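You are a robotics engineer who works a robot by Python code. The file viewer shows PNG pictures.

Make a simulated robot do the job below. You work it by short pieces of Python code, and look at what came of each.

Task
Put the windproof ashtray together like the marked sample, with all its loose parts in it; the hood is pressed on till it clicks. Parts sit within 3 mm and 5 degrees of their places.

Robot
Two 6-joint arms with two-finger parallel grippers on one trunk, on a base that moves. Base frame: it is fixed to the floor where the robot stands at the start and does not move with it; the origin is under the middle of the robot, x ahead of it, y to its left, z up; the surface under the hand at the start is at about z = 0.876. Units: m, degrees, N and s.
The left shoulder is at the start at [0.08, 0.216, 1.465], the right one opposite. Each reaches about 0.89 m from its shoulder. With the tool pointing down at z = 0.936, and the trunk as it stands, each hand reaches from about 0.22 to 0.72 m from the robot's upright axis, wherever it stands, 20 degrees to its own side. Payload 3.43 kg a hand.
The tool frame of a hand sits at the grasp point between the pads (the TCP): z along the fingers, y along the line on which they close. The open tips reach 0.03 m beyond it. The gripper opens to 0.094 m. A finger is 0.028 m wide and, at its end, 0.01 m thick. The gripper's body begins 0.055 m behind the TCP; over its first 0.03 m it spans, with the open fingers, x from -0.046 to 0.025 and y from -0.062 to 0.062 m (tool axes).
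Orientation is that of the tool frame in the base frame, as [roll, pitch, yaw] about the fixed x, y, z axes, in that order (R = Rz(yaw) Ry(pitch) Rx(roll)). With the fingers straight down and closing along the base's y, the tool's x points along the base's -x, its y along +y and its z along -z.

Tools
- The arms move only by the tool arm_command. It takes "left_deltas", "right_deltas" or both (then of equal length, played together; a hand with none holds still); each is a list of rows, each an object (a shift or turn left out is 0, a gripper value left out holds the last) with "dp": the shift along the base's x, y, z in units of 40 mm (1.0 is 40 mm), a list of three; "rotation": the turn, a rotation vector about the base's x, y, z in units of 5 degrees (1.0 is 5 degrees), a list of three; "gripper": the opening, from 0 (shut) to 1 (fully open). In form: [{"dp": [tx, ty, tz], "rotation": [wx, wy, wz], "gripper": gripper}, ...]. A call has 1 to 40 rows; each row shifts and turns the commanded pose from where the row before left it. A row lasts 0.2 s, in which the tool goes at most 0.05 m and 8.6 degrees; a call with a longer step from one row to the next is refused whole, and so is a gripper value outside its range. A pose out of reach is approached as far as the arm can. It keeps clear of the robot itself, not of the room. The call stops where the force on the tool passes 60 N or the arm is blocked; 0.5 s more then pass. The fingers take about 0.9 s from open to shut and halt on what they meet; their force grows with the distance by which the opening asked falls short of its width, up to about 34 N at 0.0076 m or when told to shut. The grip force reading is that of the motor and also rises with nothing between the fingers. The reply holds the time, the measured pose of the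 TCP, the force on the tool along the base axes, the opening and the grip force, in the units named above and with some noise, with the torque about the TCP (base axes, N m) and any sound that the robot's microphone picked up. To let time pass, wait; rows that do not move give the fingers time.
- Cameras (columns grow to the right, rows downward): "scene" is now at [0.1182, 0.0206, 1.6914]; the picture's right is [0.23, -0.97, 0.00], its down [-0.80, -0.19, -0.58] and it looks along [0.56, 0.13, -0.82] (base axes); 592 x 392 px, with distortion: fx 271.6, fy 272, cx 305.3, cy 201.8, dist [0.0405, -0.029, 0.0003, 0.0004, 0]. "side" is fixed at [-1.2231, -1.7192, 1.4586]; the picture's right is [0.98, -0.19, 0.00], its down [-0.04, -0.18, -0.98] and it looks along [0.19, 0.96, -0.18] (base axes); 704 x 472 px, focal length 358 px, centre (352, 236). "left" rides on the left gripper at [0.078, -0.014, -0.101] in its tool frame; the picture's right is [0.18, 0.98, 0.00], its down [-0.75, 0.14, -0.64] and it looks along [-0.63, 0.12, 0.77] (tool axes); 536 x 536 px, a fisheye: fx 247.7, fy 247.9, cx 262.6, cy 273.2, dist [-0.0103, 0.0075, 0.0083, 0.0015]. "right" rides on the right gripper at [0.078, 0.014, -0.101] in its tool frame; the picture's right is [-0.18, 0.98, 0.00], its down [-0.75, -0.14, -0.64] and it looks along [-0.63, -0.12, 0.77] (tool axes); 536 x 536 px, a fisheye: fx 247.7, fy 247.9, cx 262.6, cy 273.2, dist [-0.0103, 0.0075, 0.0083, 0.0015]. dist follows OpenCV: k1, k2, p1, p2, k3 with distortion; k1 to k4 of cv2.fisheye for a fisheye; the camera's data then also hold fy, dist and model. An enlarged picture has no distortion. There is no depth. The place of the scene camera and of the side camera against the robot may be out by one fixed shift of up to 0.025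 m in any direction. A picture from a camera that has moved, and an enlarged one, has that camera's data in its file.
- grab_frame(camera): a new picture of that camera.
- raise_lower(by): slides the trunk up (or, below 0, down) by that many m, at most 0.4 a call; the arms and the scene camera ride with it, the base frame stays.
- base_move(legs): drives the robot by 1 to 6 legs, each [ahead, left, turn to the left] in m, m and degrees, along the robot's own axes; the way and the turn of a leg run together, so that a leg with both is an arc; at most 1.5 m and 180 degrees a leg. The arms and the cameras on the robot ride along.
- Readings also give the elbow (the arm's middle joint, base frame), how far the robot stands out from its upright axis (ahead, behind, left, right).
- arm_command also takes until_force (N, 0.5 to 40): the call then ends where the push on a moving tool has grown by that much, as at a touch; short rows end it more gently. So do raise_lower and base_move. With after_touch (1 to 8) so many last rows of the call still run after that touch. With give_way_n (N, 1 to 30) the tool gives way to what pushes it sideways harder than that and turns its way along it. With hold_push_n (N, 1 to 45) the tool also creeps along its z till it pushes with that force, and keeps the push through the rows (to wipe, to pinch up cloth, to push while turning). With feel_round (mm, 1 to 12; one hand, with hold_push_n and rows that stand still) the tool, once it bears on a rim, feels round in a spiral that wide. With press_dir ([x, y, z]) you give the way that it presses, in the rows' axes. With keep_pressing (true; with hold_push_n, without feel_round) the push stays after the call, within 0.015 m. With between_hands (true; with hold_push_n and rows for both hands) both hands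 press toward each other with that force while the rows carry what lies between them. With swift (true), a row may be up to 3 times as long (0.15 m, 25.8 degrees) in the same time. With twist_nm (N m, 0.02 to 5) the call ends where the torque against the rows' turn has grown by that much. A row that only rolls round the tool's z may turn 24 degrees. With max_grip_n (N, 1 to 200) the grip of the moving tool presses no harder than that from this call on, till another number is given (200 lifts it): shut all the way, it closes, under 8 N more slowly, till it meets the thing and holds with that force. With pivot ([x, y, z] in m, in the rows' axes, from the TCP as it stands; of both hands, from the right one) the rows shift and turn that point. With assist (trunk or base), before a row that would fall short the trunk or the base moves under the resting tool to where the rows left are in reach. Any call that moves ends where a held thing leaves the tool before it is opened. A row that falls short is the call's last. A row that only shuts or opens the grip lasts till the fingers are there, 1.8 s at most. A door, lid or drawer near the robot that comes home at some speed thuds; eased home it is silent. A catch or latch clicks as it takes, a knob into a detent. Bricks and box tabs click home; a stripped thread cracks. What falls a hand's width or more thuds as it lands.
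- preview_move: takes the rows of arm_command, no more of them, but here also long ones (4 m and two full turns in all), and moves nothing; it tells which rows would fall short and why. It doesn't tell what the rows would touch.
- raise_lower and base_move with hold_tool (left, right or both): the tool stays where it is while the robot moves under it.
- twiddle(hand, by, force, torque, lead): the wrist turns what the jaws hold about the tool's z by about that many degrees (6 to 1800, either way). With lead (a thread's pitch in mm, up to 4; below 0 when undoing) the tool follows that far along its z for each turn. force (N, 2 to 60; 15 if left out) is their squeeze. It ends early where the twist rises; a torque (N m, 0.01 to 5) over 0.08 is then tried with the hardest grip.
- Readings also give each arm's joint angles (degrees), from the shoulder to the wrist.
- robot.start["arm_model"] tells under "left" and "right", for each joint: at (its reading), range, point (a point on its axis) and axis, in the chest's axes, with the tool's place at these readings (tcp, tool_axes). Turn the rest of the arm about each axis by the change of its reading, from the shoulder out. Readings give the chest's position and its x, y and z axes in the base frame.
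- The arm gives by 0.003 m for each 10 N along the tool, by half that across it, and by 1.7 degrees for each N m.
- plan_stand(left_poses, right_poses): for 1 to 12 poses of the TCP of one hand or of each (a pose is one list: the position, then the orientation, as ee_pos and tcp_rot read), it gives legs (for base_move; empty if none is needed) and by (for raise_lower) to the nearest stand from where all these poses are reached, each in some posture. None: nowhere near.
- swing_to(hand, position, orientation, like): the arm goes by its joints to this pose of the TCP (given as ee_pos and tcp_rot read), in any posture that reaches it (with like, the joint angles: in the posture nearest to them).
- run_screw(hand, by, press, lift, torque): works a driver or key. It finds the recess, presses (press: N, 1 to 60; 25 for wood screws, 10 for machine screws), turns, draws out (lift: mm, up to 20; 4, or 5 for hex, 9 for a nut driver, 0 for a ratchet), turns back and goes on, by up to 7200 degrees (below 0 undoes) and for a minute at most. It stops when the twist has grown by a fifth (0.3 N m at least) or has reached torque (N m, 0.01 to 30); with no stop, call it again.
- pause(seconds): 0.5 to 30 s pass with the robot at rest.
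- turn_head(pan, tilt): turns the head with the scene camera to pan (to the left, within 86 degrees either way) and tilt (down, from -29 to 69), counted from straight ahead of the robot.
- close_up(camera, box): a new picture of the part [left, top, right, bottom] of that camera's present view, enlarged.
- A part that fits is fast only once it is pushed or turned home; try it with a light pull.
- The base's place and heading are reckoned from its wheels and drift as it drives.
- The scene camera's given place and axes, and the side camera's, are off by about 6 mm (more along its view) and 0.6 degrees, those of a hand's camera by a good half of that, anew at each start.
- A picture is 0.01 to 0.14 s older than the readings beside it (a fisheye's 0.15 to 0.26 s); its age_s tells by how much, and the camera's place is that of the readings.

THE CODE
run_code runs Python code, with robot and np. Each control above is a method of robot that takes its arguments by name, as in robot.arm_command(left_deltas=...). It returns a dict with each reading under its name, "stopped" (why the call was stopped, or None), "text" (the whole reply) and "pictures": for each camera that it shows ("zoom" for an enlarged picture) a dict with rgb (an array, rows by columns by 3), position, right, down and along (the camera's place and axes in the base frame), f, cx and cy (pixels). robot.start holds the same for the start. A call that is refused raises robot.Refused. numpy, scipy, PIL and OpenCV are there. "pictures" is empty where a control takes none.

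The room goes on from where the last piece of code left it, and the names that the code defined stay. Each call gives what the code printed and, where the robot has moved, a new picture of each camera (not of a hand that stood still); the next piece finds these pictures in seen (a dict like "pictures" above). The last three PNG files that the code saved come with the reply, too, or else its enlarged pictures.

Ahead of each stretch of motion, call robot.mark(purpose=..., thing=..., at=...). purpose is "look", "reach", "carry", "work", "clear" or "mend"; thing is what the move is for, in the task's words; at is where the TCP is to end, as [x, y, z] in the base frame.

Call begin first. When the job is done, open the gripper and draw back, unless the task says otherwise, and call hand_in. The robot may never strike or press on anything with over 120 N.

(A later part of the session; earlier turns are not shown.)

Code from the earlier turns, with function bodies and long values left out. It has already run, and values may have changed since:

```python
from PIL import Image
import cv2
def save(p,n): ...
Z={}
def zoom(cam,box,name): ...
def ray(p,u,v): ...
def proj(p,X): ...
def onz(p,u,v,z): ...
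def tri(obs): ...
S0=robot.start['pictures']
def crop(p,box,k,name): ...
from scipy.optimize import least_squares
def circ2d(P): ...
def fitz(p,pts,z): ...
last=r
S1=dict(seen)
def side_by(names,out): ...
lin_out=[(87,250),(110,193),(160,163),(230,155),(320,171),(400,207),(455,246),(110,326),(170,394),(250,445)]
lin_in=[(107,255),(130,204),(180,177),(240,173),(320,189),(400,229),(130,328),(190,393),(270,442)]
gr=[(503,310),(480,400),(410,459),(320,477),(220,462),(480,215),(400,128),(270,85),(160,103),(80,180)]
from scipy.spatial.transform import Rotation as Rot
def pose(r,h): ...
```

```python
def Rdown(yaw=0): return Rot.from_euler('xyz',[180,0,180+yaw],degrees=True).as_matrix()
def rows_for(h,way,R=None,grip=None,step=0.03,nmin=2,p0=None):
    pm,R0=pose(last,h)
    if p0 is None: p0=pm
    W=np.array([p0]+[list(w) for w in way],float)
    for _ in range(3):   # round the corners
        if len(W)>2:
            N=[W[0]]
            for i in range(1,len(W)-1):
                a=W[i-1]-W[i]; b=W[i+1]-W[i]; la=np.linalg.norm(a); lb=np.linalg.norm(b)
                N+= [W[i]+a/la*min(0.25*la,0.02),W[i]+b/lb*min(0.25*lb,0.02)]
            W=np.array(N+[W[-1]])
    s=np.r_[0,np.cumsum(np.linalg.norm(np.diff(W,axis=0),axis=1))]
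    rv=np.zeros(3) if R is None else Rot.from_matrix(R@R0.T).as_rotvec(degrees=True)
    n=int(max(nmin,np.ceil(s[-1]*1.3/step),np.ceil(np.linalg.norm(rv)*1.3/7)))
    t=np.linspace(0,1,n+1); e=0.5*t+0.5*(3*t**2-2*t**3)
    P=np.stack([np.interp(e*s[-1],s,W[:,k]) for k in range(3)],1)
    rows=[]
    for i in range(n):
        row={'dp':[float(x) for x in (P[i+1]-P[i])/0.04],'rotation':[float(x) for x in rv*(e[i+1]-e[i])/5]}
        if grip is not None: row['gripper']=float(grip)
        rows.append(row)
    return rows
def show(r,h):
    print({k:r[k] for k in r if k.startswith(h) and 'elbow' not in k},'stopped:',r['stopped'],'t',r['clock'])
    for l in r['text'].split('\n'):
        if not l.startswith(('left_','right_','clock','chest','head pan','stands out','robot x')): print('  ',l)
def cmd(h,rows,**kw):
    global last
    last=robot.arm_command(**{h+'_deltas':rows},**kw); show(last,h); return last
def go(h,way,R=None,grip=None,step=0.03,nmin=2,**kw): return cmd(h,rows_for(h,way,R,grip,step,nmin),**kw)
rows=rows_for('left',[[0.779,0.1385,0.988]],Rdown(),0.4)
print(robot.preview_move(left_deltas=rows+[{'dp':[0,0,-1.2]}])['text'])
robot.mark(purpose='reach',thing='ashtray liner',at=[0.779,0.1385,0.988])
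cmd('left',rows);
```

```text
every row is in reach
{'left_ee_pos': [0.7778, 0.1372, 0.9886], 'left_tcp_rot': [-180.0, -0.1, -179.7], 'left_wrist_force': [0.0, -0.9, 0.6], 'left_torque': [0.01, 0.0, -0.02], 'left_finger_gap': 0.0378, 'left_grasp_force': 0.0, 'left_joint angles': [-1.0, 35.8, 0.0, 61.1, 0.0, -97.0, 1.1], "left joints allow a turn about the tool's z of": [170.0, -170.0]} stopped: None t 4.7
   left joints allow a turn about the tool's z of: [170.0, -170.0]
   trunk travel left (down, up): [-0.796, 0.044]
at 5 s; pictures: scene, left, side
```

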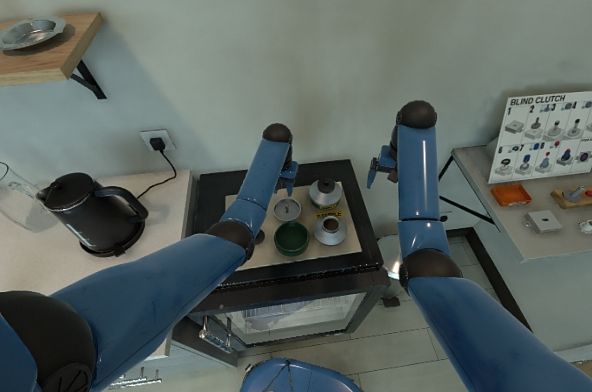

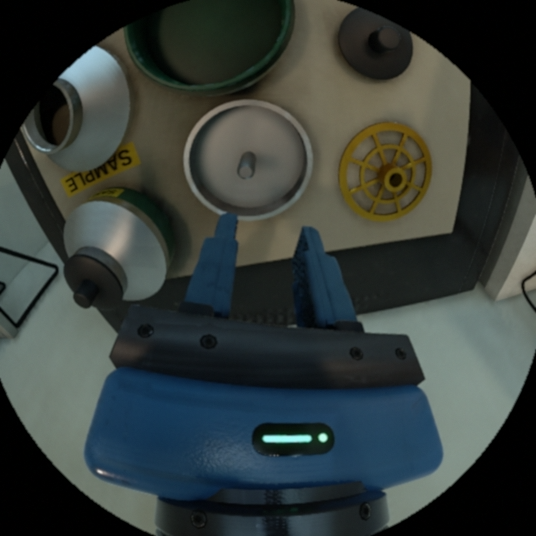

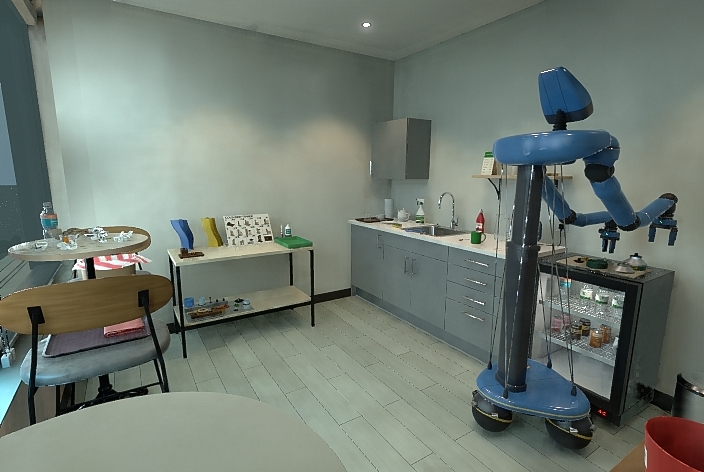

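```python
S2=dict(seen); P2=last
zoom('left',[335,5,415,85],'l2C')
zoom('left',[150,20,300,110],'l2B')
zoom('left',[175,90,320,235],'l2L')
zoom('left',[330,115,440,225],'l2G')
zoom('left',[185,180,365,360],'l2F')
p,R=pose(last,'left')
for n in ['l2F']:
    for y in (-0.0189,0.0189):
        print(proj(Z[n],[p+R@np.array([x,y,0.03]) for x in (0.014,0,-0.014)]))
print(R.T@(Z['l2F']['position']-p))
```

```text
l2C (536, 536, 3) {'f': 303.8, 'cx': -115.8, 'cy': 651.4}
l2B (536, 536, 3) {'f': 516.2, 'cx': 412.0, 'cy': 933.1}
l2L (536, 536, 3) {'f': 661.0, 'cx': 323.6, 'cy': 638.7}
l2G (536, 536, 3) {'f': 693.9, 'cx': -196.7, 'cy': 664.4}
l2F (536, 536, 3) {'f': 660.5, 'cx': 227.4, 'cy': 278.3}
[[146.1137 108.8455]
 [139.482  165.7515]
 [133.5944 216.2725]]
[[318.6121 138.4516]
 [302.2238 191.9776]
 [287.6233 239.6646]]
[ 0.0784 -0.0136 -0.1003]
at 5 s; pictures: l2L.png, l2G.png, l2F.png
```

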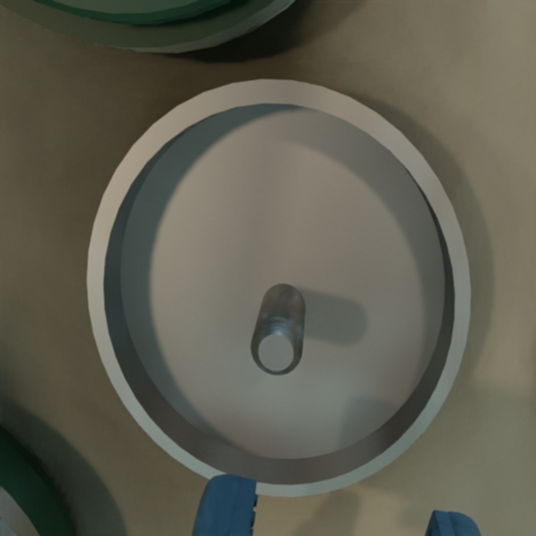

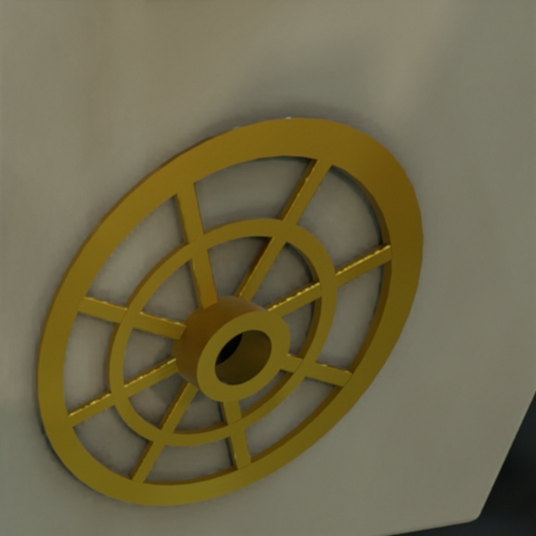

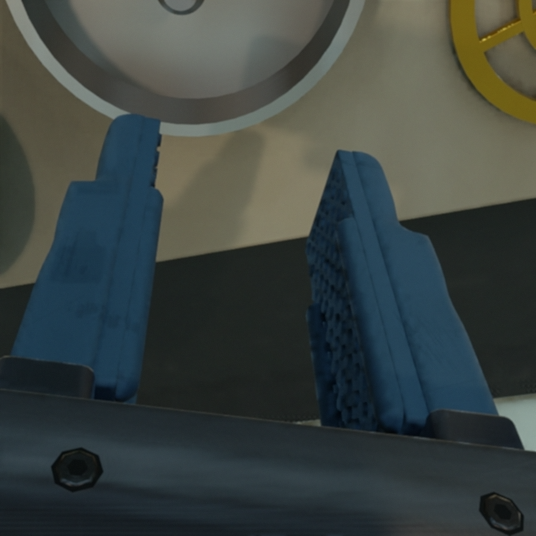

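```python
from scipy.ndimage import map_coordinates, gaussian_filter
def rays(p,uv):
    uv=np.atleast_2d(np.array(uv,float))
    if p.get('model'): return np.array([ray(p,u,v)[1] for u,v in uv])
    c=np.c_[(uv[:,0]-p['cx'])/p['f'],(uv[:,1]-p['cy'])/p['f'],np.ones(len(uv))]
    d=c@np.array([p['right'],p['down'],p['along']]); return d/np.linalg.norm(d,axis=1)[:,None]
def circle3(c,z,r,a): return np.c_[c[0]+r*np.cos(a),c[1]+r*np.sin(a),np.full(len(a),z)]
def edges(name,seeds,z,w=4,arcs=None,n=120,thr=1.2,circle=None,tol=1.2):
    p=Z[name]; im=gaussian_filter(p['rgb'].astype(float),(0.8,0.8,0)); H,Wd=im.shape[:2]
    c=fitz(p,seeds,z)[0] if circle is None else np.array(circle)
    blue=(im[...,2]>im[...,0]*1.55+4)&(im[...,2]>im[...,1]*1.12)
    blue=cv2.dilate(blue.astype(np.uint8),np.ones((9,9),np.uint8))>0
    for it in range(3):
        a=np.linspace(0,2*np.pi,n,endpoint=False)
        if arcs is not None: a=a[np.any([((np.degrees(a)-lo)%360)<=(hi-lo) for lo,hi in arcs],0)]
        U=proj(p,circle3(c,z,c[2],a)); T=proj(p,circle3(c,z,c[2],a+0.01))-U; T/=np.linalg.norm(T,axis=1)[:,None]; N=np.c_[T[:,1],-T[:,0]]
        ww=w if it==0 else min(w,2.5); s=np.arange(-ww,ww+0.01,0.25); out=[]
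        for u,nn,tt in zip(U,N,T):
            if not(5<u[0]<Wd-6 and 5<u[1]<H-6) or blue[int(u[1]),int(u[0])]: continue
            prof=0
            for k in (-1.5,0,1.5):
                q=u+s[:,None]*nn+k*tt; prof=prof+np.stack([map_coordinates(im[...,ch],[q[:,1],q[:,0]],order=1) for ch in range(3)],1)/3
            g=np.linalg.norm(gaussian_filter(np.gradient(prof,0.25,axis=0),(2,0),mode='nearest'),axis=1); i=g.argmax()
            if g[i]>thr and 0<i<len(s)-1: out.append(u+s[i]*nn)
        out=np.array(out); d=rays(p,out); X=p['position']+d*((z-p['position'][2])/d[:,2])[:,None]
        px=np.median(np.linalg.norm(np.diff(X,axis=0),axis=1)/np.linalg.norm(np.diff(out,axis=0),axis=1))
        c=least_squares(lambda c:(np.hypot(X[:,0]-c[0],X[:,1]-c[1])-c[2])/px,c,loss='cauchy',f_scale=0.6,x_scale=1e-3).x
        e=(np.hypot(X[:,0]-c[0],X[:,1]-c[1])-c[2])/px
    ok=abs(e)<tol
    return out[ok],c,float(e[ok].std())
OBS=[]; DR={}
def add(name,feat,seeds,z,**kw):
    global OBS
    pts,c,e=edges(name,seeds,z,**kw); OBS=[o for o in OBS if not(o[0]==name and o[1]==feat)]+[(name,feat,pts)]
    print(name,feat,len(pts),c,round(e,2)); return c
def draw(names,out):
    ims=[]
    for nme in names:
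        im=Z[nme]['rgb'].copy()
        for o in OBS:
            if o[0]==nme:
                for u in o[2]: cv2.circle(im,(int(round(u[0])),int(round(u[1]))),1,(255,0,0),-1)
        ims.append(im)
    side_by(ims,out)
add('l1L','liner.out',lin_out,0.916)
add('l1L','liner.in',lin_in,0.916)
add('l1L','liner.tip',[(250,396),(265,388),(290,407),(275,416)],0.936,n=24)
add('l2L','liner.out',[(87,285),(272,79),(471,290),(290,496)],0.916)
add('l2L','liner.in',[(104,285),(272,103),(454,290),(290,484)],0.916)
add('l2L','liner.tip',[(258,352),(276,333),(294,352),(276,371)],0.936,n=24,w=2.5)
add('r1L','liner.out',[(192,490),(230,420),(320,363),(355,395),(310,470),(215,517)],0.916,w=2.5)
add('l1G','grate.out',gr,0.899,arcs=[(-120,110)])
add('l1G','grate.hub',[(221,330),(272,289),(327,340),(277,380)],0.912,n=40)
add('l1G','grate.hole',[(242,334),(273,308),(307,338),(275,364)],0.912,n=40)
add('l2G','grate.out',[(423,240),(380,370),(280,468),(160,506),(60,460),(300,120),(390,156)],0.899,arcs=[(-45,150)])
add('l2G','grate.hub',[(197,375),(225,324),(262,311),(290,340),(265,386),(225,402)],0.912,n=40)
add('l2G','grate.hole',[(215,370),(232,338),(255,330),(272,348),(255,377),(232,385)],0.912,n=40)
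draw(['l1L','l2L','r1L'],'a.png');draw(['l1G','l2G'],'b.png'); side_by(['l2B','l2C'],'c.png')
```

```text
l1L liner.out 69 [0.779  0.1385 0.0459] 0.33
l1L liner.in 66 [0.779  0.1385 0.0422] 0.29
l1L liner.tip 23 [0.7804 0.1377 0.0039] 0.25
l2L liner.out 113 [0.7456 0.1214 0.0461] 0.18
l2L liner.in 115 [0.7456 0.1215 0.0423] 0.17
l2L liner.tip 22 [0.746  0.1215 0.0039] 0.15
r1L liner.out 109 [0.7768 0.1358 0.0484] 0.3
l1G grate.out 57 [0.7268 0.2435 0.0456] 0.16
l1G grate.hub 37 [0.7267 0.2436 0.0105] 0.19
l1G grate.hole 40 [0.7267 0.2436 0.0064] 0.13
l2G grate.out 66 [0.7294 0.238  0.0456] 0.15
l2G grate.hub 37 [0.7294 0.2378 0.0105] 0.19
l2G grate.hole 40 [0.7293 0.2379 0.0064] 0.18
at 5 s; pictures: a.png, b.png, c.png
```

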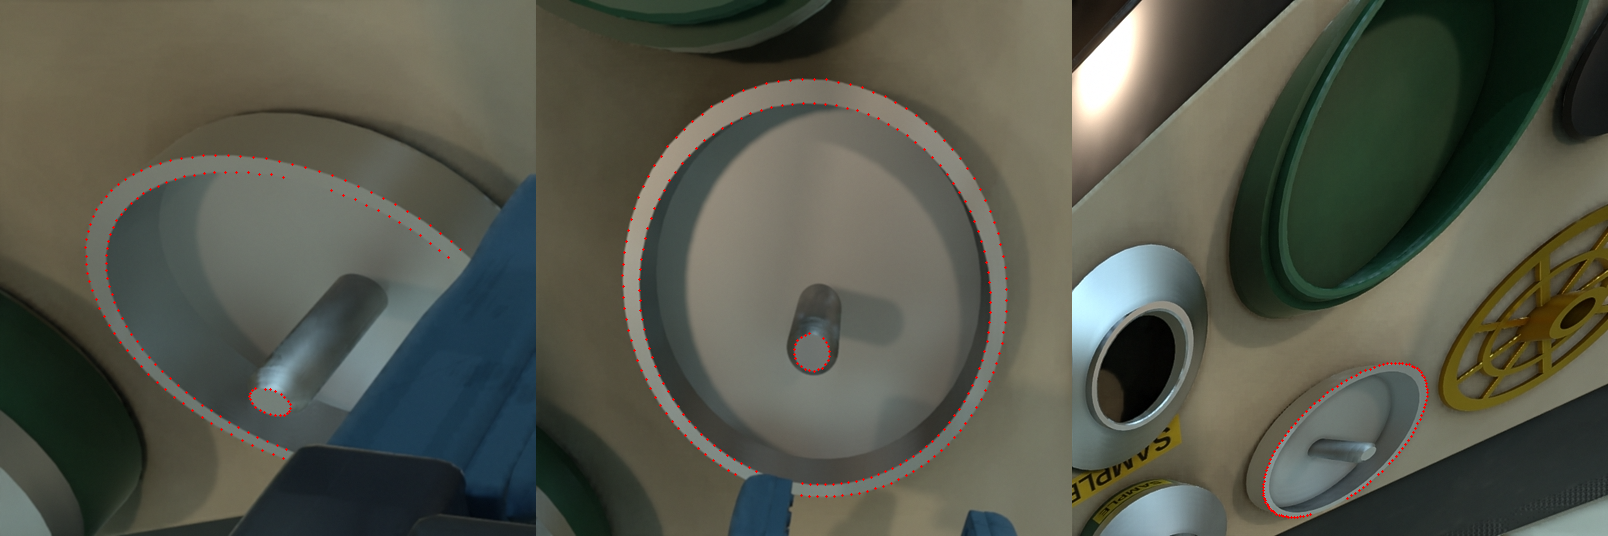

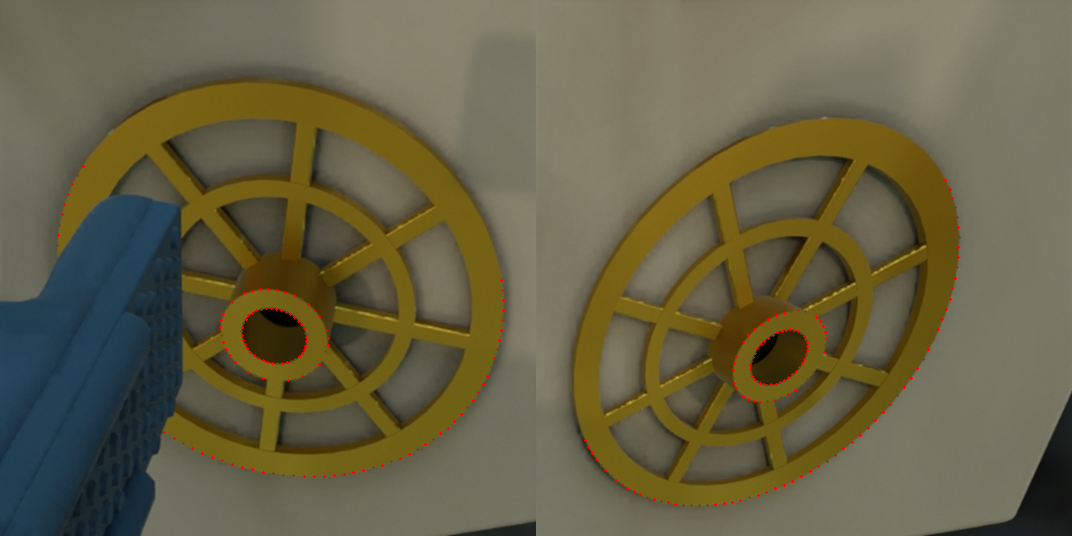

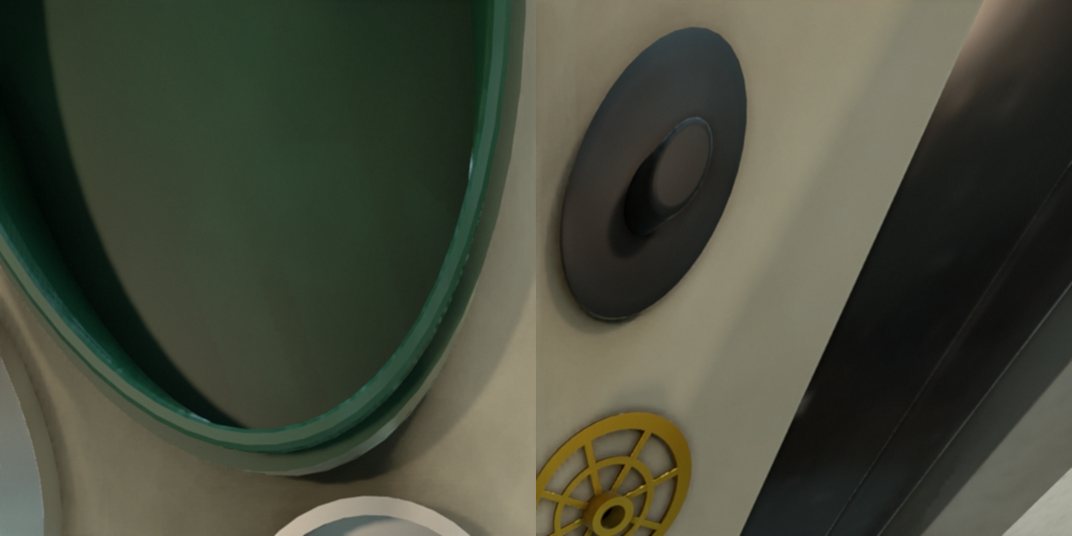

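```python
zoom('scene',[236,184,306,230],'s2A')
zoom('scene',[242,214,312,260],'s2B')
zoom('scene',[294,208,360,252],'s2C')
zoom('side',[570,228,650,282],'d2')
zoom('right',[440,100,500,165],'r2L')
side_by(['s1A','s2A'],'a.png'); side_by(['s1B','s2B'],'b.png'); side_by(['d2','r2L'],'c.png')
```

```text
s2A (393, 592, 3) {'f': 2301.3, 'cx': 586.0, 'cy': 152.2}
s2B (393, 592, 3) {'f': 2298.5, 'cx': 534.9, 'cy': -101.0}
s2C (393, 592, 3) {'f': 2430.0, 'cx': 102.4, 'cy': -55.8}
d2 (472, 704, 3) {'f': 3133.7, 'cx': -1903.1, 'cy': 69.9}
r2L (536, 536, 3) {'f': 342.5, 'cx': -198.6, 'cy': 734.2}
at 5 s; pictures: a.png, b.png, c.png
```

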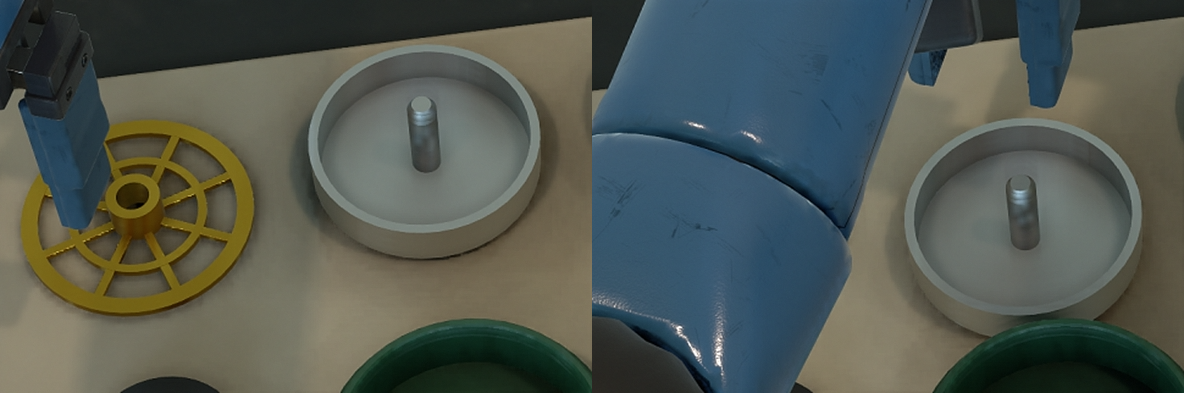

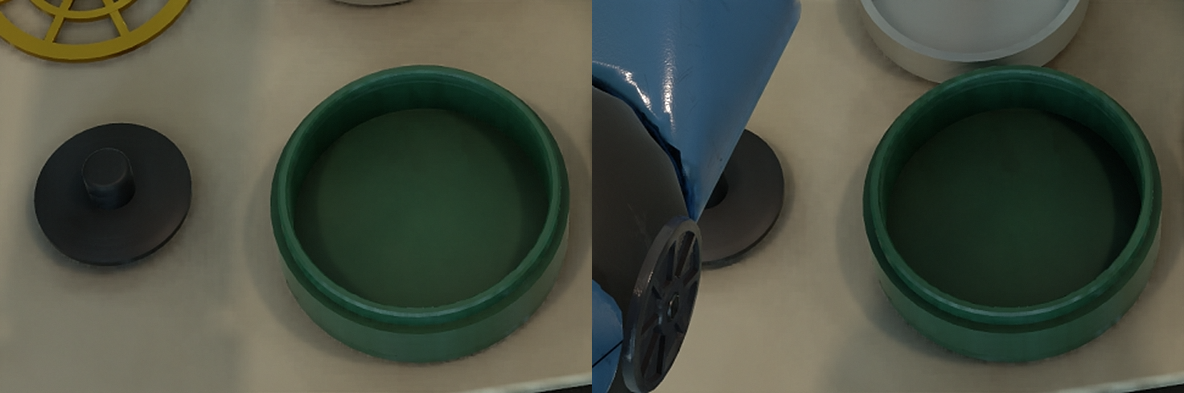

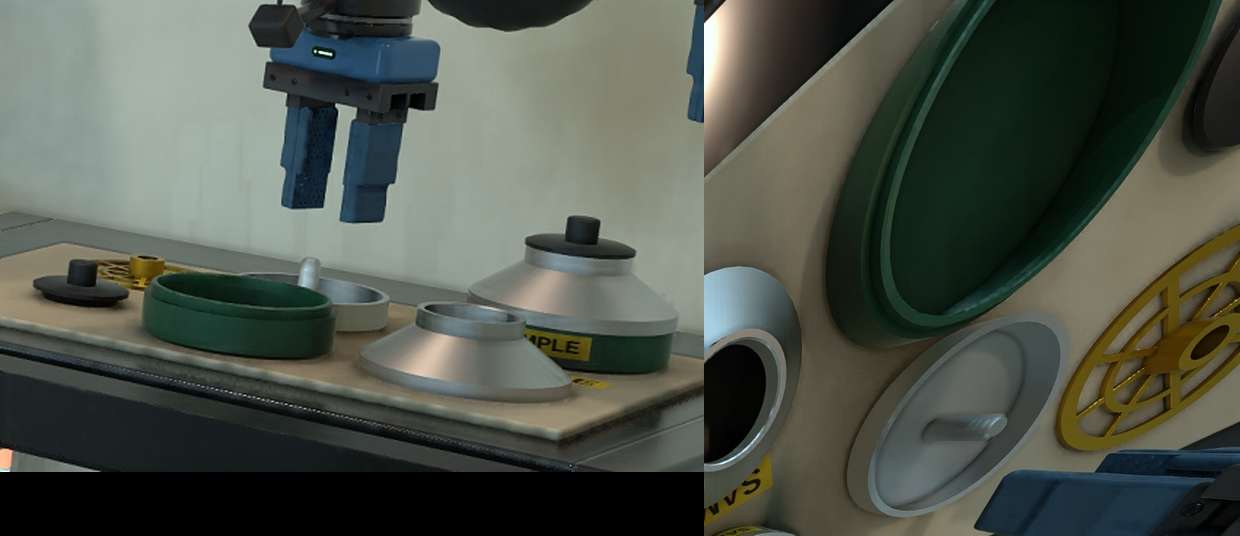

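```python
CAMT={'left':dict(position=np.array([0.078,-0.014,-0.101])),'right':dict(position=np.array([0.078,0.014,-0.101]))}
for h in CAMT:
    p,R=pose(robot.start,h)
    for k in('right','down','along'): CAMT[h][k]=R.T@S0[h][k]
def intool(pic,h):
    q=dict(pic); q.update(CAMT[h]); return q
print(CAMT)
print('left corner',tri([(intool(Z['l1G'],'left'),181,207),(intool(Z['l2F'],'left'),160,120)]))
print('right corner',tri([(intool(S1['left'],'left'),346,234),(intool(Z['l2F'],'left'),338,150)]))
for uv in[(160,120),(338,150),(307,245)]: print(onz(intool(Z['l2F'],'left'),*uv,0.03))
print(onz(intool(Z['l1G'],'left'),181,207,0.03),onz(intool(Z['l1G'],'left'),183,372,0.03))
OBS=[(n,f.replace('liner','liner@0') if n in('l1L','r1L') else f,p) for n,f,p in OBS]
add('r2L','liner.out',[(162,475),(200,400),(325,312),(366,350),(290,475),(195,518)],0.916,w=3,arcs=[(-60,180)])
add('r2L','liner.in',[(172,473),(205,402),(322,322),(355,355),(285,470),(198,510)],0.916,w=3)
add('s2A','liner.out',[(312,215),(435,118),(549,208),(432,304)],0.916,w=3)
add('s2A','liner.in',[(322,215),(435,126),(540,208),(432,296)],0.916,w=3)
add('s1A','liner@0.out',[(308,140),(428,45),(541,135),(425,233)],0.916,w=3)
add('s1A','liner@0.in',[(318,140),(428,52),(531,135),(425,225)],0.916,w=3)
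add('s1A','grate.hole',[(117,197),(133,182),(149,195),(134,209)],0.912,n=24,w=2.5)
add('s1A','grate.out',[(140,120),(254,205),(21,222),(140,312)],0.899,arcs=[(-90,110)],w=3)
add('rB','grate.hole',[(347,258),(358,241),(378,240),(368,257)],0.912,n=24,w=2.5)
add('rB','grate.out',[(460,170),(420,247),(340,307),(270,324),(235,300),(430,141)],0.899,arcs=[(-30,150)],w=3)
add('r1L','grate.hole',[(490,325),(500,306),(522,300),(512,321)],0.912,n=24,w=2.5)
add('l1C','cap.out',[(138,230),(160,140),(240,97),(175,360),(250,443),(340,473)],0.903,arcs=[(-160,20)])
add('l2C','cap.out',[(165,27),(210,90),(185,210),(130,298),(100,60),(50,140)],0.903,arcs=[(45,225)])
add('lA','cap.out',[(108,235),(130,180),(150,320),(290,416),(370,428),(440,400)],0.903,arcs=[(-130,-65),(-20,45)])
draw(['r2L','s2A','s1A'],'a.png');draw(['l1C','l2C','lA'],'b.png');draw(['rB','r1L'],'c.png')
```

```text
{'left': {'position': array([ 0.078, -0.014, -0.101]), 'right': array([ 0.184 ,  0.9829, -0.0011]), 'down': array([-0.7552,  0.1406, -0.6402]), 'along': array([-0.6292,  0.1187,  0.7682])}, 'right': {'position': array([ 0.078,  0.014, -0.101]), 'right': array([-0.184 ,  0.9829,  0.0024]), 'down': array([-0.7531, -0.1394, -0.643 ]), 'along': array([-0.6317, -0.1201,  0.7659])}}
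left corner (array([ 0.078, -0.014, -0.101]), [0.0, 0.0])
right corner (array([ 0.078, -0.014, -0.101]), [0.0, 0.0])
[ 0.0116 -0.0162  0.03  ]
[0.0117 0.0236 0.03  ]
[-0.0151  0.0237  0.03  ]
[ 0.0115 -0.0442  0.03  ] [-0.0138 -0.0441  0.03  ]
r2L liner.out 79 [0.7388 0.1251 0.0484] 0.32
r2L liner.in 114 [0.7388 0.1251 0.0445] 0.34
s2A liner.out 64 [0.7448 0.1324 0.046 ] 0.52
s2A liner.in 61 [0.7439 0.1323 0.043 ] 0.54
s1A liner@0.out 120 [0.7798 0.1445 0.0479] 0.14
s1A liner@0.in 120 [0.7798 0.1445 0.044 ] 0.13
s1A grate.hole 24 [0.726  0.2533 0.0067] 0.1
s1A grate.out 52 [0.7258 0.2534 0.0479] 0.13
rB grate.hole 24 [0.7219 0.2423 0.0066] 0.08
rB grate.out 61 [0.7218 0.2426 0.0478] 0.18
r1L grate.hole 24 [0.7244 0.245  0.0067] 0.07
l1C cap.out 60 [0.6296 0.1956 0.0291] 0.17
l2C cap.out 61 [0.6307 0.1922 0.029 ] 0.16
lA cap.out 44 [0.6244 0.1986 0.0291] 0.15
at 5 s; pictures: a.png, b.png, c.png
```

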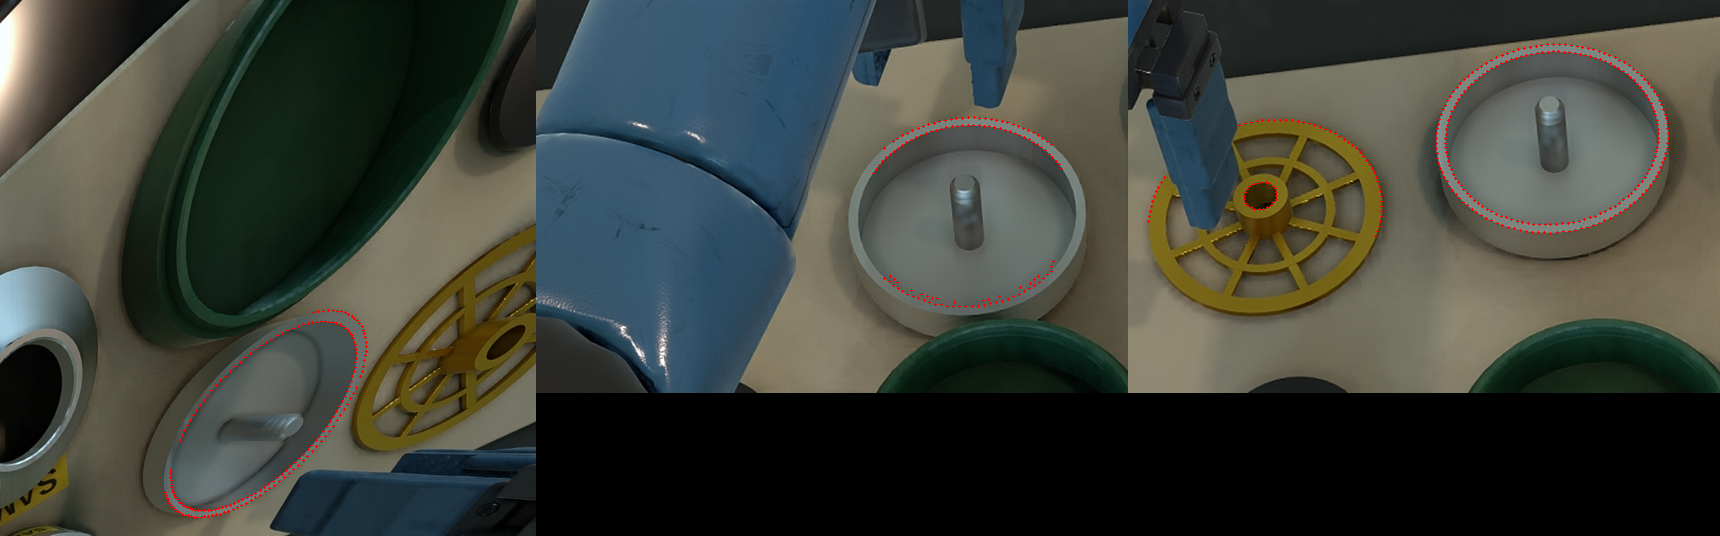

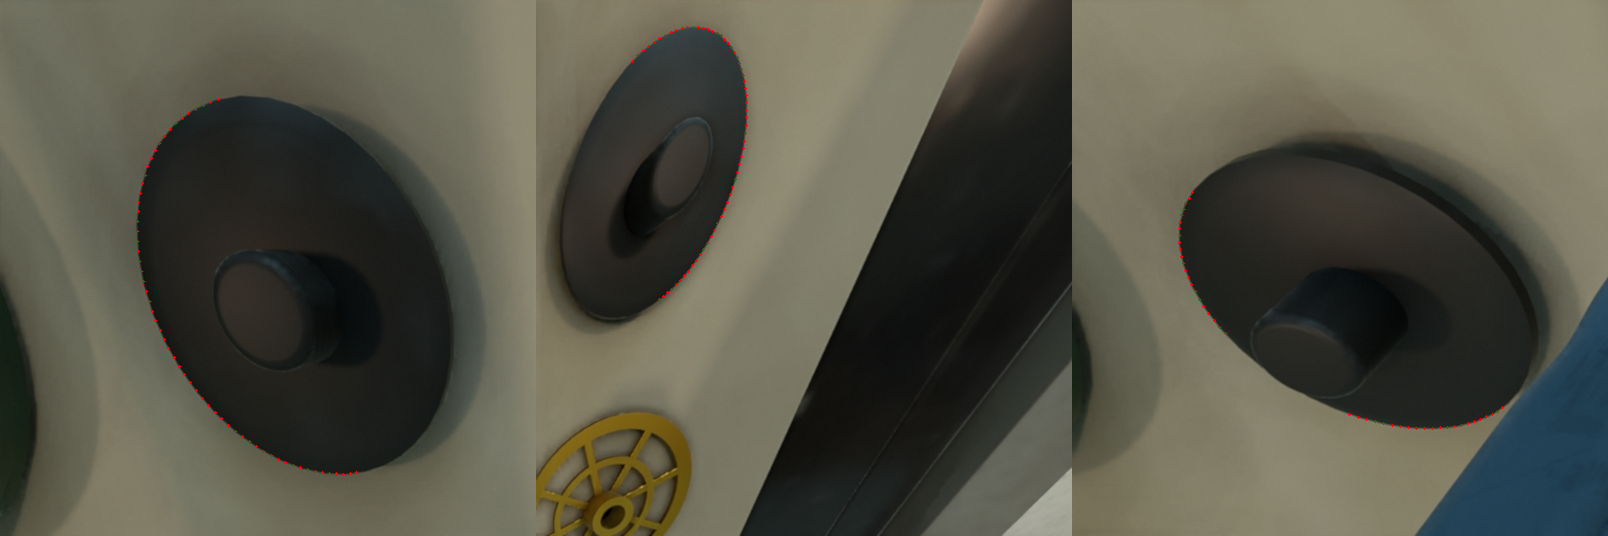

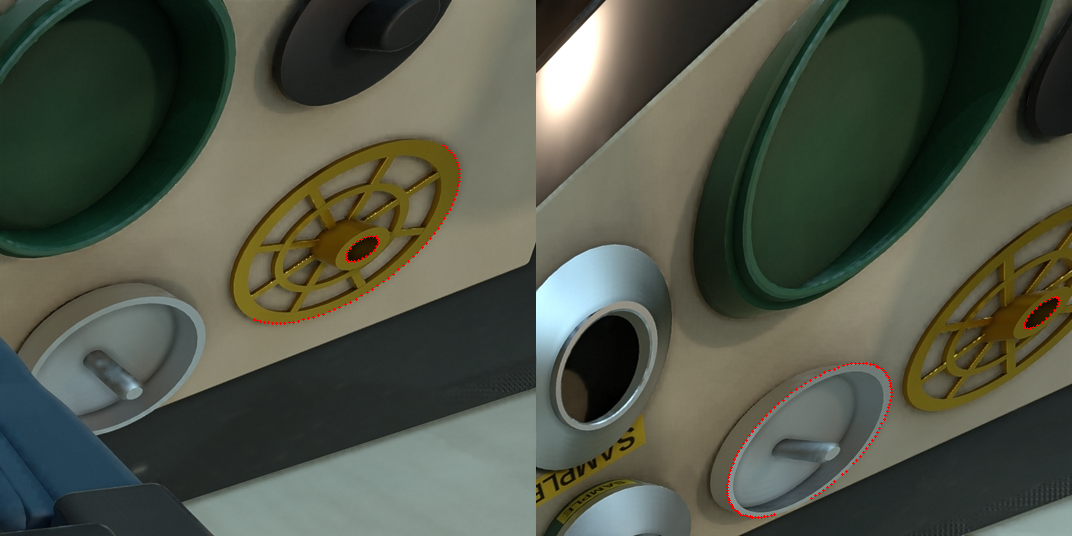

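```python
add('s2A','liner.out',[(312,215),(435,118),(550,208),(432,314)],0.916,w=3)
add('s2A','liner.in',[(322,215),(435,125),(540,208),(432,306)],0.916,w=3)
def camof(n): return {'l':'left','r':'right','s':'scene','d':'side'}[n[0]]
def viewkey(n): return (n[0],)+tuple(np.round(Z[n]['position'],4))
def stand0(n): return not n[1].isdigit()
FING=[('l2F',(160,120),-1,0.0378,1),('l2F',(338,150),1,0.0378,1),('l2F',(307,245),1,0.0378,-1),('l1G',(181,207),-1,0.0941,1),('l1G',(183,375),-1,0.0941,-1)]
Z0={'liner.out':.916,'liner.in':.916,'liner.tip':.936,'grate.out':.899,'grate.hub':.912,'grate.hole':.912,'cap.out':.903}
SAMEZ={'liner.in':'liner.out','grate.hole':'grate.hub','hood.in':'hood.out','bowl.topo':'bowl.topi'}
def BA(verbose=True,use=None):
    idx={};x0=[];sig=[]
    def var(k,v,s):
        if k not in idx:
            idx[k]=slice(len(x0),len(x0)+len(v)); x0.extend(v); sig.extend(s)
    obs=[o for o in OBS if use is None or use(o)]
    for c,t,r_ in(('left',.0035,.006),('right',.0035,.006),('scene',.015,.01),('side',.015,.01)): var(c,[0]*6,[t,t,t*1.5,r_,r_,r_])
    var('stand0',[0]*6,[.005,.005,.0005,.001,.001,.005]); var('fing',[0.013,0.001,0.03],[.001,.001,.0006])
    for n,f,pts in obs:
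        inst,ft=f.split('.'); ty=inst.split('@')[0]; key=ty+'.'+ft; z=Z0[key]+DZ0.get(inst,0)
        c=fitz(Z[n],pts[::3],z)[0]
        var(('c',inst),[c[0],c[1],DZ0.get(inst,0)],[1,1,1 if inst in DZ0 else 1e-5]); var(('r',key),[c[2]],[1]); var(('z',SAMEZ.get(key,key)),[Z0[key]],[1])
        var(viewkey(n),[0]*6,[.0004]*3+[.0015]*3)
    x0=np.array(x0,float);sig=np.array(sig)
    DD=[rays(Z[n],pts) for n,f,pts in obs]
    def corr(x,n):
        p=Z[n]; A=np.array([p['right'],p['down'],p['along']]).T; m=x[idx[camof(n)]]; v=x[idx[viewkey(n)]] if viewkey(n) in idx else np.zeros(6)
        o=p['position']+A@m[:3]+v[:3]; R=Rot.from_rotvec(A@m[3:]+v[3:]).as_matrix()
        if stand0(n) and n[0]!='d':
            s=x[idx['stand0']]; Rs=Rot.from_rotvec(s[3:]).as_matrix(); o=Rs@o+s[:3]; R=Rs@R
        return o,R
    def res(x,split=False):
        out=[]
        for (n,f,pts),d in zip(obs,DD):
            inst,ft=f.split('.'); key=inst.split('@')[0]+'.'+ft
            o,R=corr(x,n); d=d@R.T; c=x[idx[('c',inst)]]; z=x[idx[('z',SAMEZ.get(key,key))]][0]+c[2]
            t=(z-o[2])/d[:,2]; X=o+d*t[:,None]
            e=np.hypot(X[:,0]-c[0],X[:,1]-c[1])-x[idx[('r',key)]][0]
            out.append(e if split else e/(0.00025))
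        if split: return out
        fg=x[idx['fing']]
        for n,uv,sy,gap,sx in FING:
            h=camof(n); q=intool(Z[n],h); A=np.array([q['right'],q['down'],q['along']]).T; m=x[idx[h]]
            o=q['position']+A@m[:3]; d=Rot.from_rotvec(A@m[3:]).apply(ray(q,*uv)[1]); X=o+d*(fg[2]-o[2])/d[2]
            out.append((X[:2]-[sx*fg[0],sy*(gap/2+fg[1])])/0.0005)
        return np.concatenate(out+[(x-x0)/sig])
    s=least_squares(res,x0,x_scale=1e-3); x=s.x; sd=np.sqrt(np.diag(np.linalg.inv(s.jac.T@s.jac)))
    if verbose:
        for k in idx:
            if not(isinstance(k,tuple) and len(k)==4) or verbose>1: print(k,x[idx[k]],'+-',(sd[idx[k]]*1000).round(1))
        print('cost',s.cost,[(o[0],o[1],round(float(np.sqrt((e**2).mean()))*1000,2)) for o,e in zip(obs,res(x,True)) if np.sqrt((e**2).mean())>0.0002])
    return {k:x[idx[k]] for k in idx}
DZ0={}
SOL=BA(2)
```

```text
s2A liner.out 120 [0.7427 0.1319 0.0479] 0.13
s2A liner.in 120 [0.7427 0.1319 0.0441] 0.14
left [-0.003  -0.0016 -0.0037 -0.002  -0.003   0.0061] +- [0.4 0.5 2.2 1.3 1.8 2. ]
right [ 0.0024 -0.0002  0.0086 -0.0057 -0.0017 -0.0075] +- [1.3 1.2 2.3 1.2 2.1 2.3]
scene [0.0095 0.005  0.0138 0.0013 0.0037 0.0007] +- [1.9 1.  3.2 1.4 2.2 2.5]
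side [ 0. -0.  0.  0. -0. -0.] +- [15.  15.  22.5 10.  10.  10. ]
stand0 [ 0.0031 -0.0006  0.0001  0.0002  0.0003  0.0004] +- [1.3 2.8 0.4 0.9 0.7 3.9]
fing [0.0134 0.0013 0.0299] +- [0.3 0.5 0.6]
('c', 'liner@0') [0.7806 0.1306 0.    ] +- [1.3 0.5 0. ]
('r', 'liner.out') [0.0473] +- [0.2]
('z', 'liner.out') [0.9129] +- [2.1]
('l', np.float64(0.6069), np.float64(0.2689), np.float64(1.0998)) [-0.0002 -0.      0.0002  0.001  -0.0016 -0.0001] +- [0.4 0.4 0.3 1.1 1.1 1.3]
('r', 'liner.in') [0.0435] +- [0.1]
('r', 'liner.tip') [0.004] +- [0.]
('z', 'liner.tip') [0.9347] +- [2.]
('c', 'liner') [ 0.7442  0.1178 -0.    ] +- [1.3 0.5 0. ]
('l', np.float64(0.6996), np.float64(0.1232), np.float64(1.089)) [ 0.0001  0.0001 -0.0001 -0.0002  0.0013 -0.0006] +- [0.4 0.4 0.3 1.1 1.2 1.4]
('r', np.float64(0.6964), np.float64(-0.1634), np.float64(1.2093)) [-0.0001  0.0005 -0.0001  0.     -0.0005  0.001 ] +- [0.4 0.3 0.3 1.  1.1 1.3]
('c', 'grate') [ 0.7287  0.2388 -0.    ] +- [1.3 0.4 0. ]
('r', 'grate.out') [0.0473] +- [0.2]
('z', 'grate.out') [0.8941] +- [2.1]
('r', 'grate.hub') [0.0109] +- [0.]
('z', 'grate.hub') [0.9071] +- [2.1]
('r', 'grate.hole') [0.0066] +- [0.]
('r', np.float64(0.696), np.float64(-0.1623), np.float64(1.2095)) [ 0.0001 -0.0006 -0.     -0.0016 -0.0006 -0.0008] +- [0.4 0.3 0.3 1.  1.1 1.3]
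('s', np.float64(0.2565), np.float64(-0.0496), np.float64(1.6913)) [-0.0001  0.      0.0001  0.     -0.      0.0003] +- [0.4 0.4 0.4 1.2 1.1 1.3]
('r', np.float64(0.5581), np.float64(-0.0943), np.float64(1.2086)) [0.     0.0001 0.0001 0.0011 0.0008 0.0001] +- [0.4 0.4 0.4 1.2 1.2 1.4]
('c', 'cap') [ 0.6271  0.1909 -0.    ] +- [1.2 0.5 0. ]
('r', 'cap.out') [0.0297] +- [0.1]
('z', 'cap.out') [0.9009] +- [2.1]
('l', np.float64(0.4707), np.float64(0.3371), np.float64(1.1005)) [-0.     -0.0001 -0.     -0.0003  0.0001 -0.0003] +- [0.4 0.4 0.4 1.4 1.4 1.4]
('s', np.float64(0.2548), np.float64(-0.0488), np.float64(1.6914)) [ 0.0001 -0.     -0.0001 -0.0001 -0.     -0.0004] +- [0.4 0.4 0.4 1.2 1.1 1.3]
cost 56.23929629097444 []
at 5 s; pictures: none, as the robot has not moved
```

```python
robot.mark(purpose='reach',thing='ashtray liner',at=[0.7442,0.1178,0.945])
go('left',[[0.7442,0.1178,0.980],[0.7442,0.1178,0.945]],Rdown(),0.4,step=0.02);
zoom('left',[165,130,365,330],'l3L');
```

```text
{'left_ee_pos': [0.7446, 0.1173, 0.9438], 'left_tcp_rot': [179.9, 0.0, 179.8], 'left_wrist_force': [0.6, 0.6, 0.2], 'left_torque': [-0.01, -0.04, 0.02], 'left_finger_gap': 0.0378, 'left_grasp_force': 0.0, 'left_joint angles': [-3.3, 29.4, 0.0, 64.1, 0.0, -93.6, 2.8], "left joints allow a turn about the tool's z of": [170.0, -170.0]} stopped: None t 6.1
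   left joints allow a turn about the tool's z of: [170.0, -170.0]
   trunk travel left (down, up): [-0.796, 0.044]
l3L (536, 536, 3) {'f': 548.3, 'cx': 260.4, 'cy': 392.1}
at 6 s; pictures: scene, left, side, l3L.png
```

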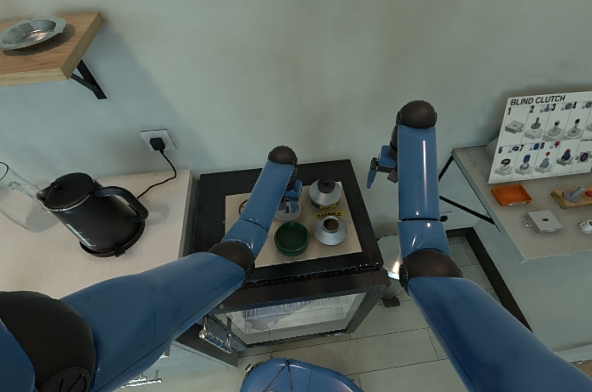

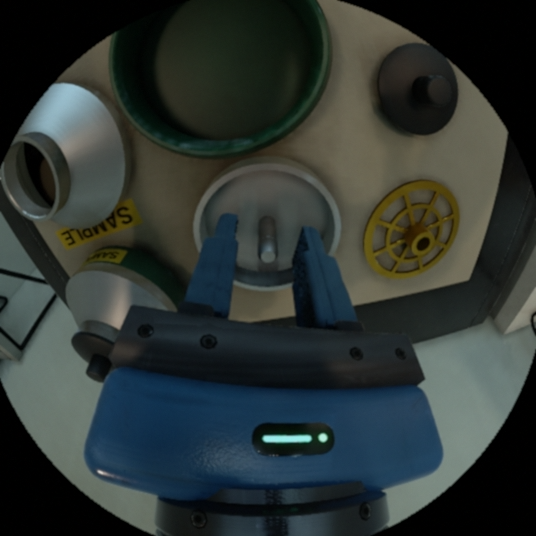

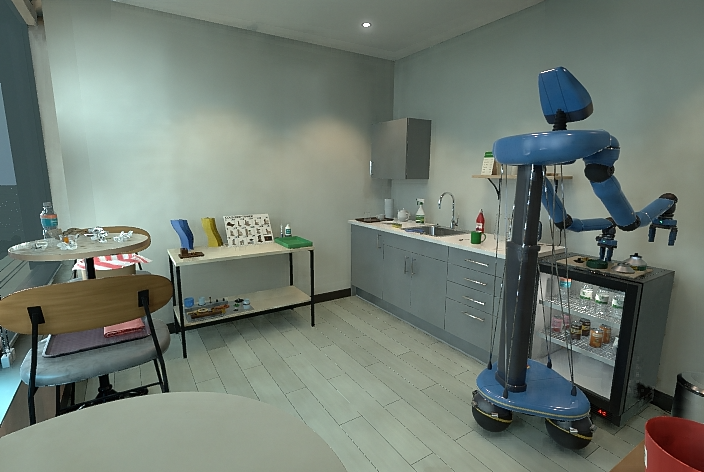

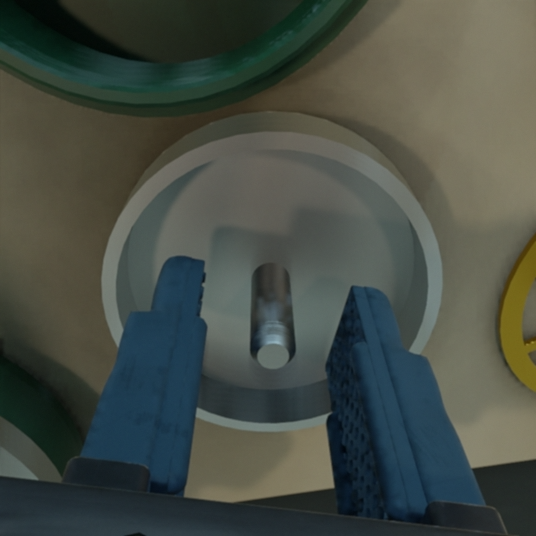

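```python
S3=dict(seen)
zoom('left',[355,172,468,285],'l3G')
zoom('left',[375,45,460,135],'l3C')
zoom('left',[130,40,320,170],'l3B')
zoom('left',[10,130,90,225],'l3H')
add('l3L','liner.out',[(102,275),(270,132),(442,280),(270,431)],0.916)
add('l3L','liner.in',[(116,280),(270,149),(428,280),(270,422)],0.916)
add('l3L','liner.tip',[(257,356),(273,344),(289,356),(273,368)],0.936,n=24,w=2.5)
cmd('left',[{'gripper':0.0}],max_grip_n=25)
zoom('left',[165,130,365,330],'l4L');
side_by(['l3G','l3C'],'a.png');side_by(['l3B','l3H'],'b.png')
```

```text
l3G (536, 536, 3) {'f': 677.9, 'cx': -265.9, 'cy': 443.9}
l3C (536, 536, 3) {'f': 337.0, 'cx': -186.8, 'cy': 722.4}
l3B (536, 536, 3) {'f': 430.5, 'cx': 387.5, 'cy': 704.6}
l3H (536, 536, 3) {'f': 281.1, 'cx': 602.7, 'cy': 602.7}
l3L liner.out 88 [0.7432 0.1206 0.0457] 0.14
l3L liner.in 83 [0.7431 0.1206 0.0419] 0.13
l3L liner.tip 20 [0.744  0.1208 0.0039] 0.23
{'left_ee_pos': [0.7442, 0.1179, 0.9442], 'left_tcp_rot': [179.9, 0.4, 179.8], 'left_wrist_force': [-0.6, -0.6, 0.1], 'left_mean force': [-0.03, -0.01, 0.0], 'left_torque': [0.0, -0.02, 0.0], 'left_finger_gap': 0.0109, 'left_grasp_force': 20.3, 'left_joint angles': [-3.3, 29.2, 0.0, 64.4, -0.1, -93.3, 2.9], "left joints allow a turn about the tool's z of": [170.0, -170.0]} stopped: None t 7.9
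   left joints allow a turn about the tool's z of: [170.0, -170.0]
   trunk travel left (down, up): [-0.796, 0.044]
l4L (536, 536, 3) {'f': 548.3, 'cx': 260.4, 'cy': 392.1}
at 8 s; pictures: scene, left, side, l4L.png, a.png, b.png
```

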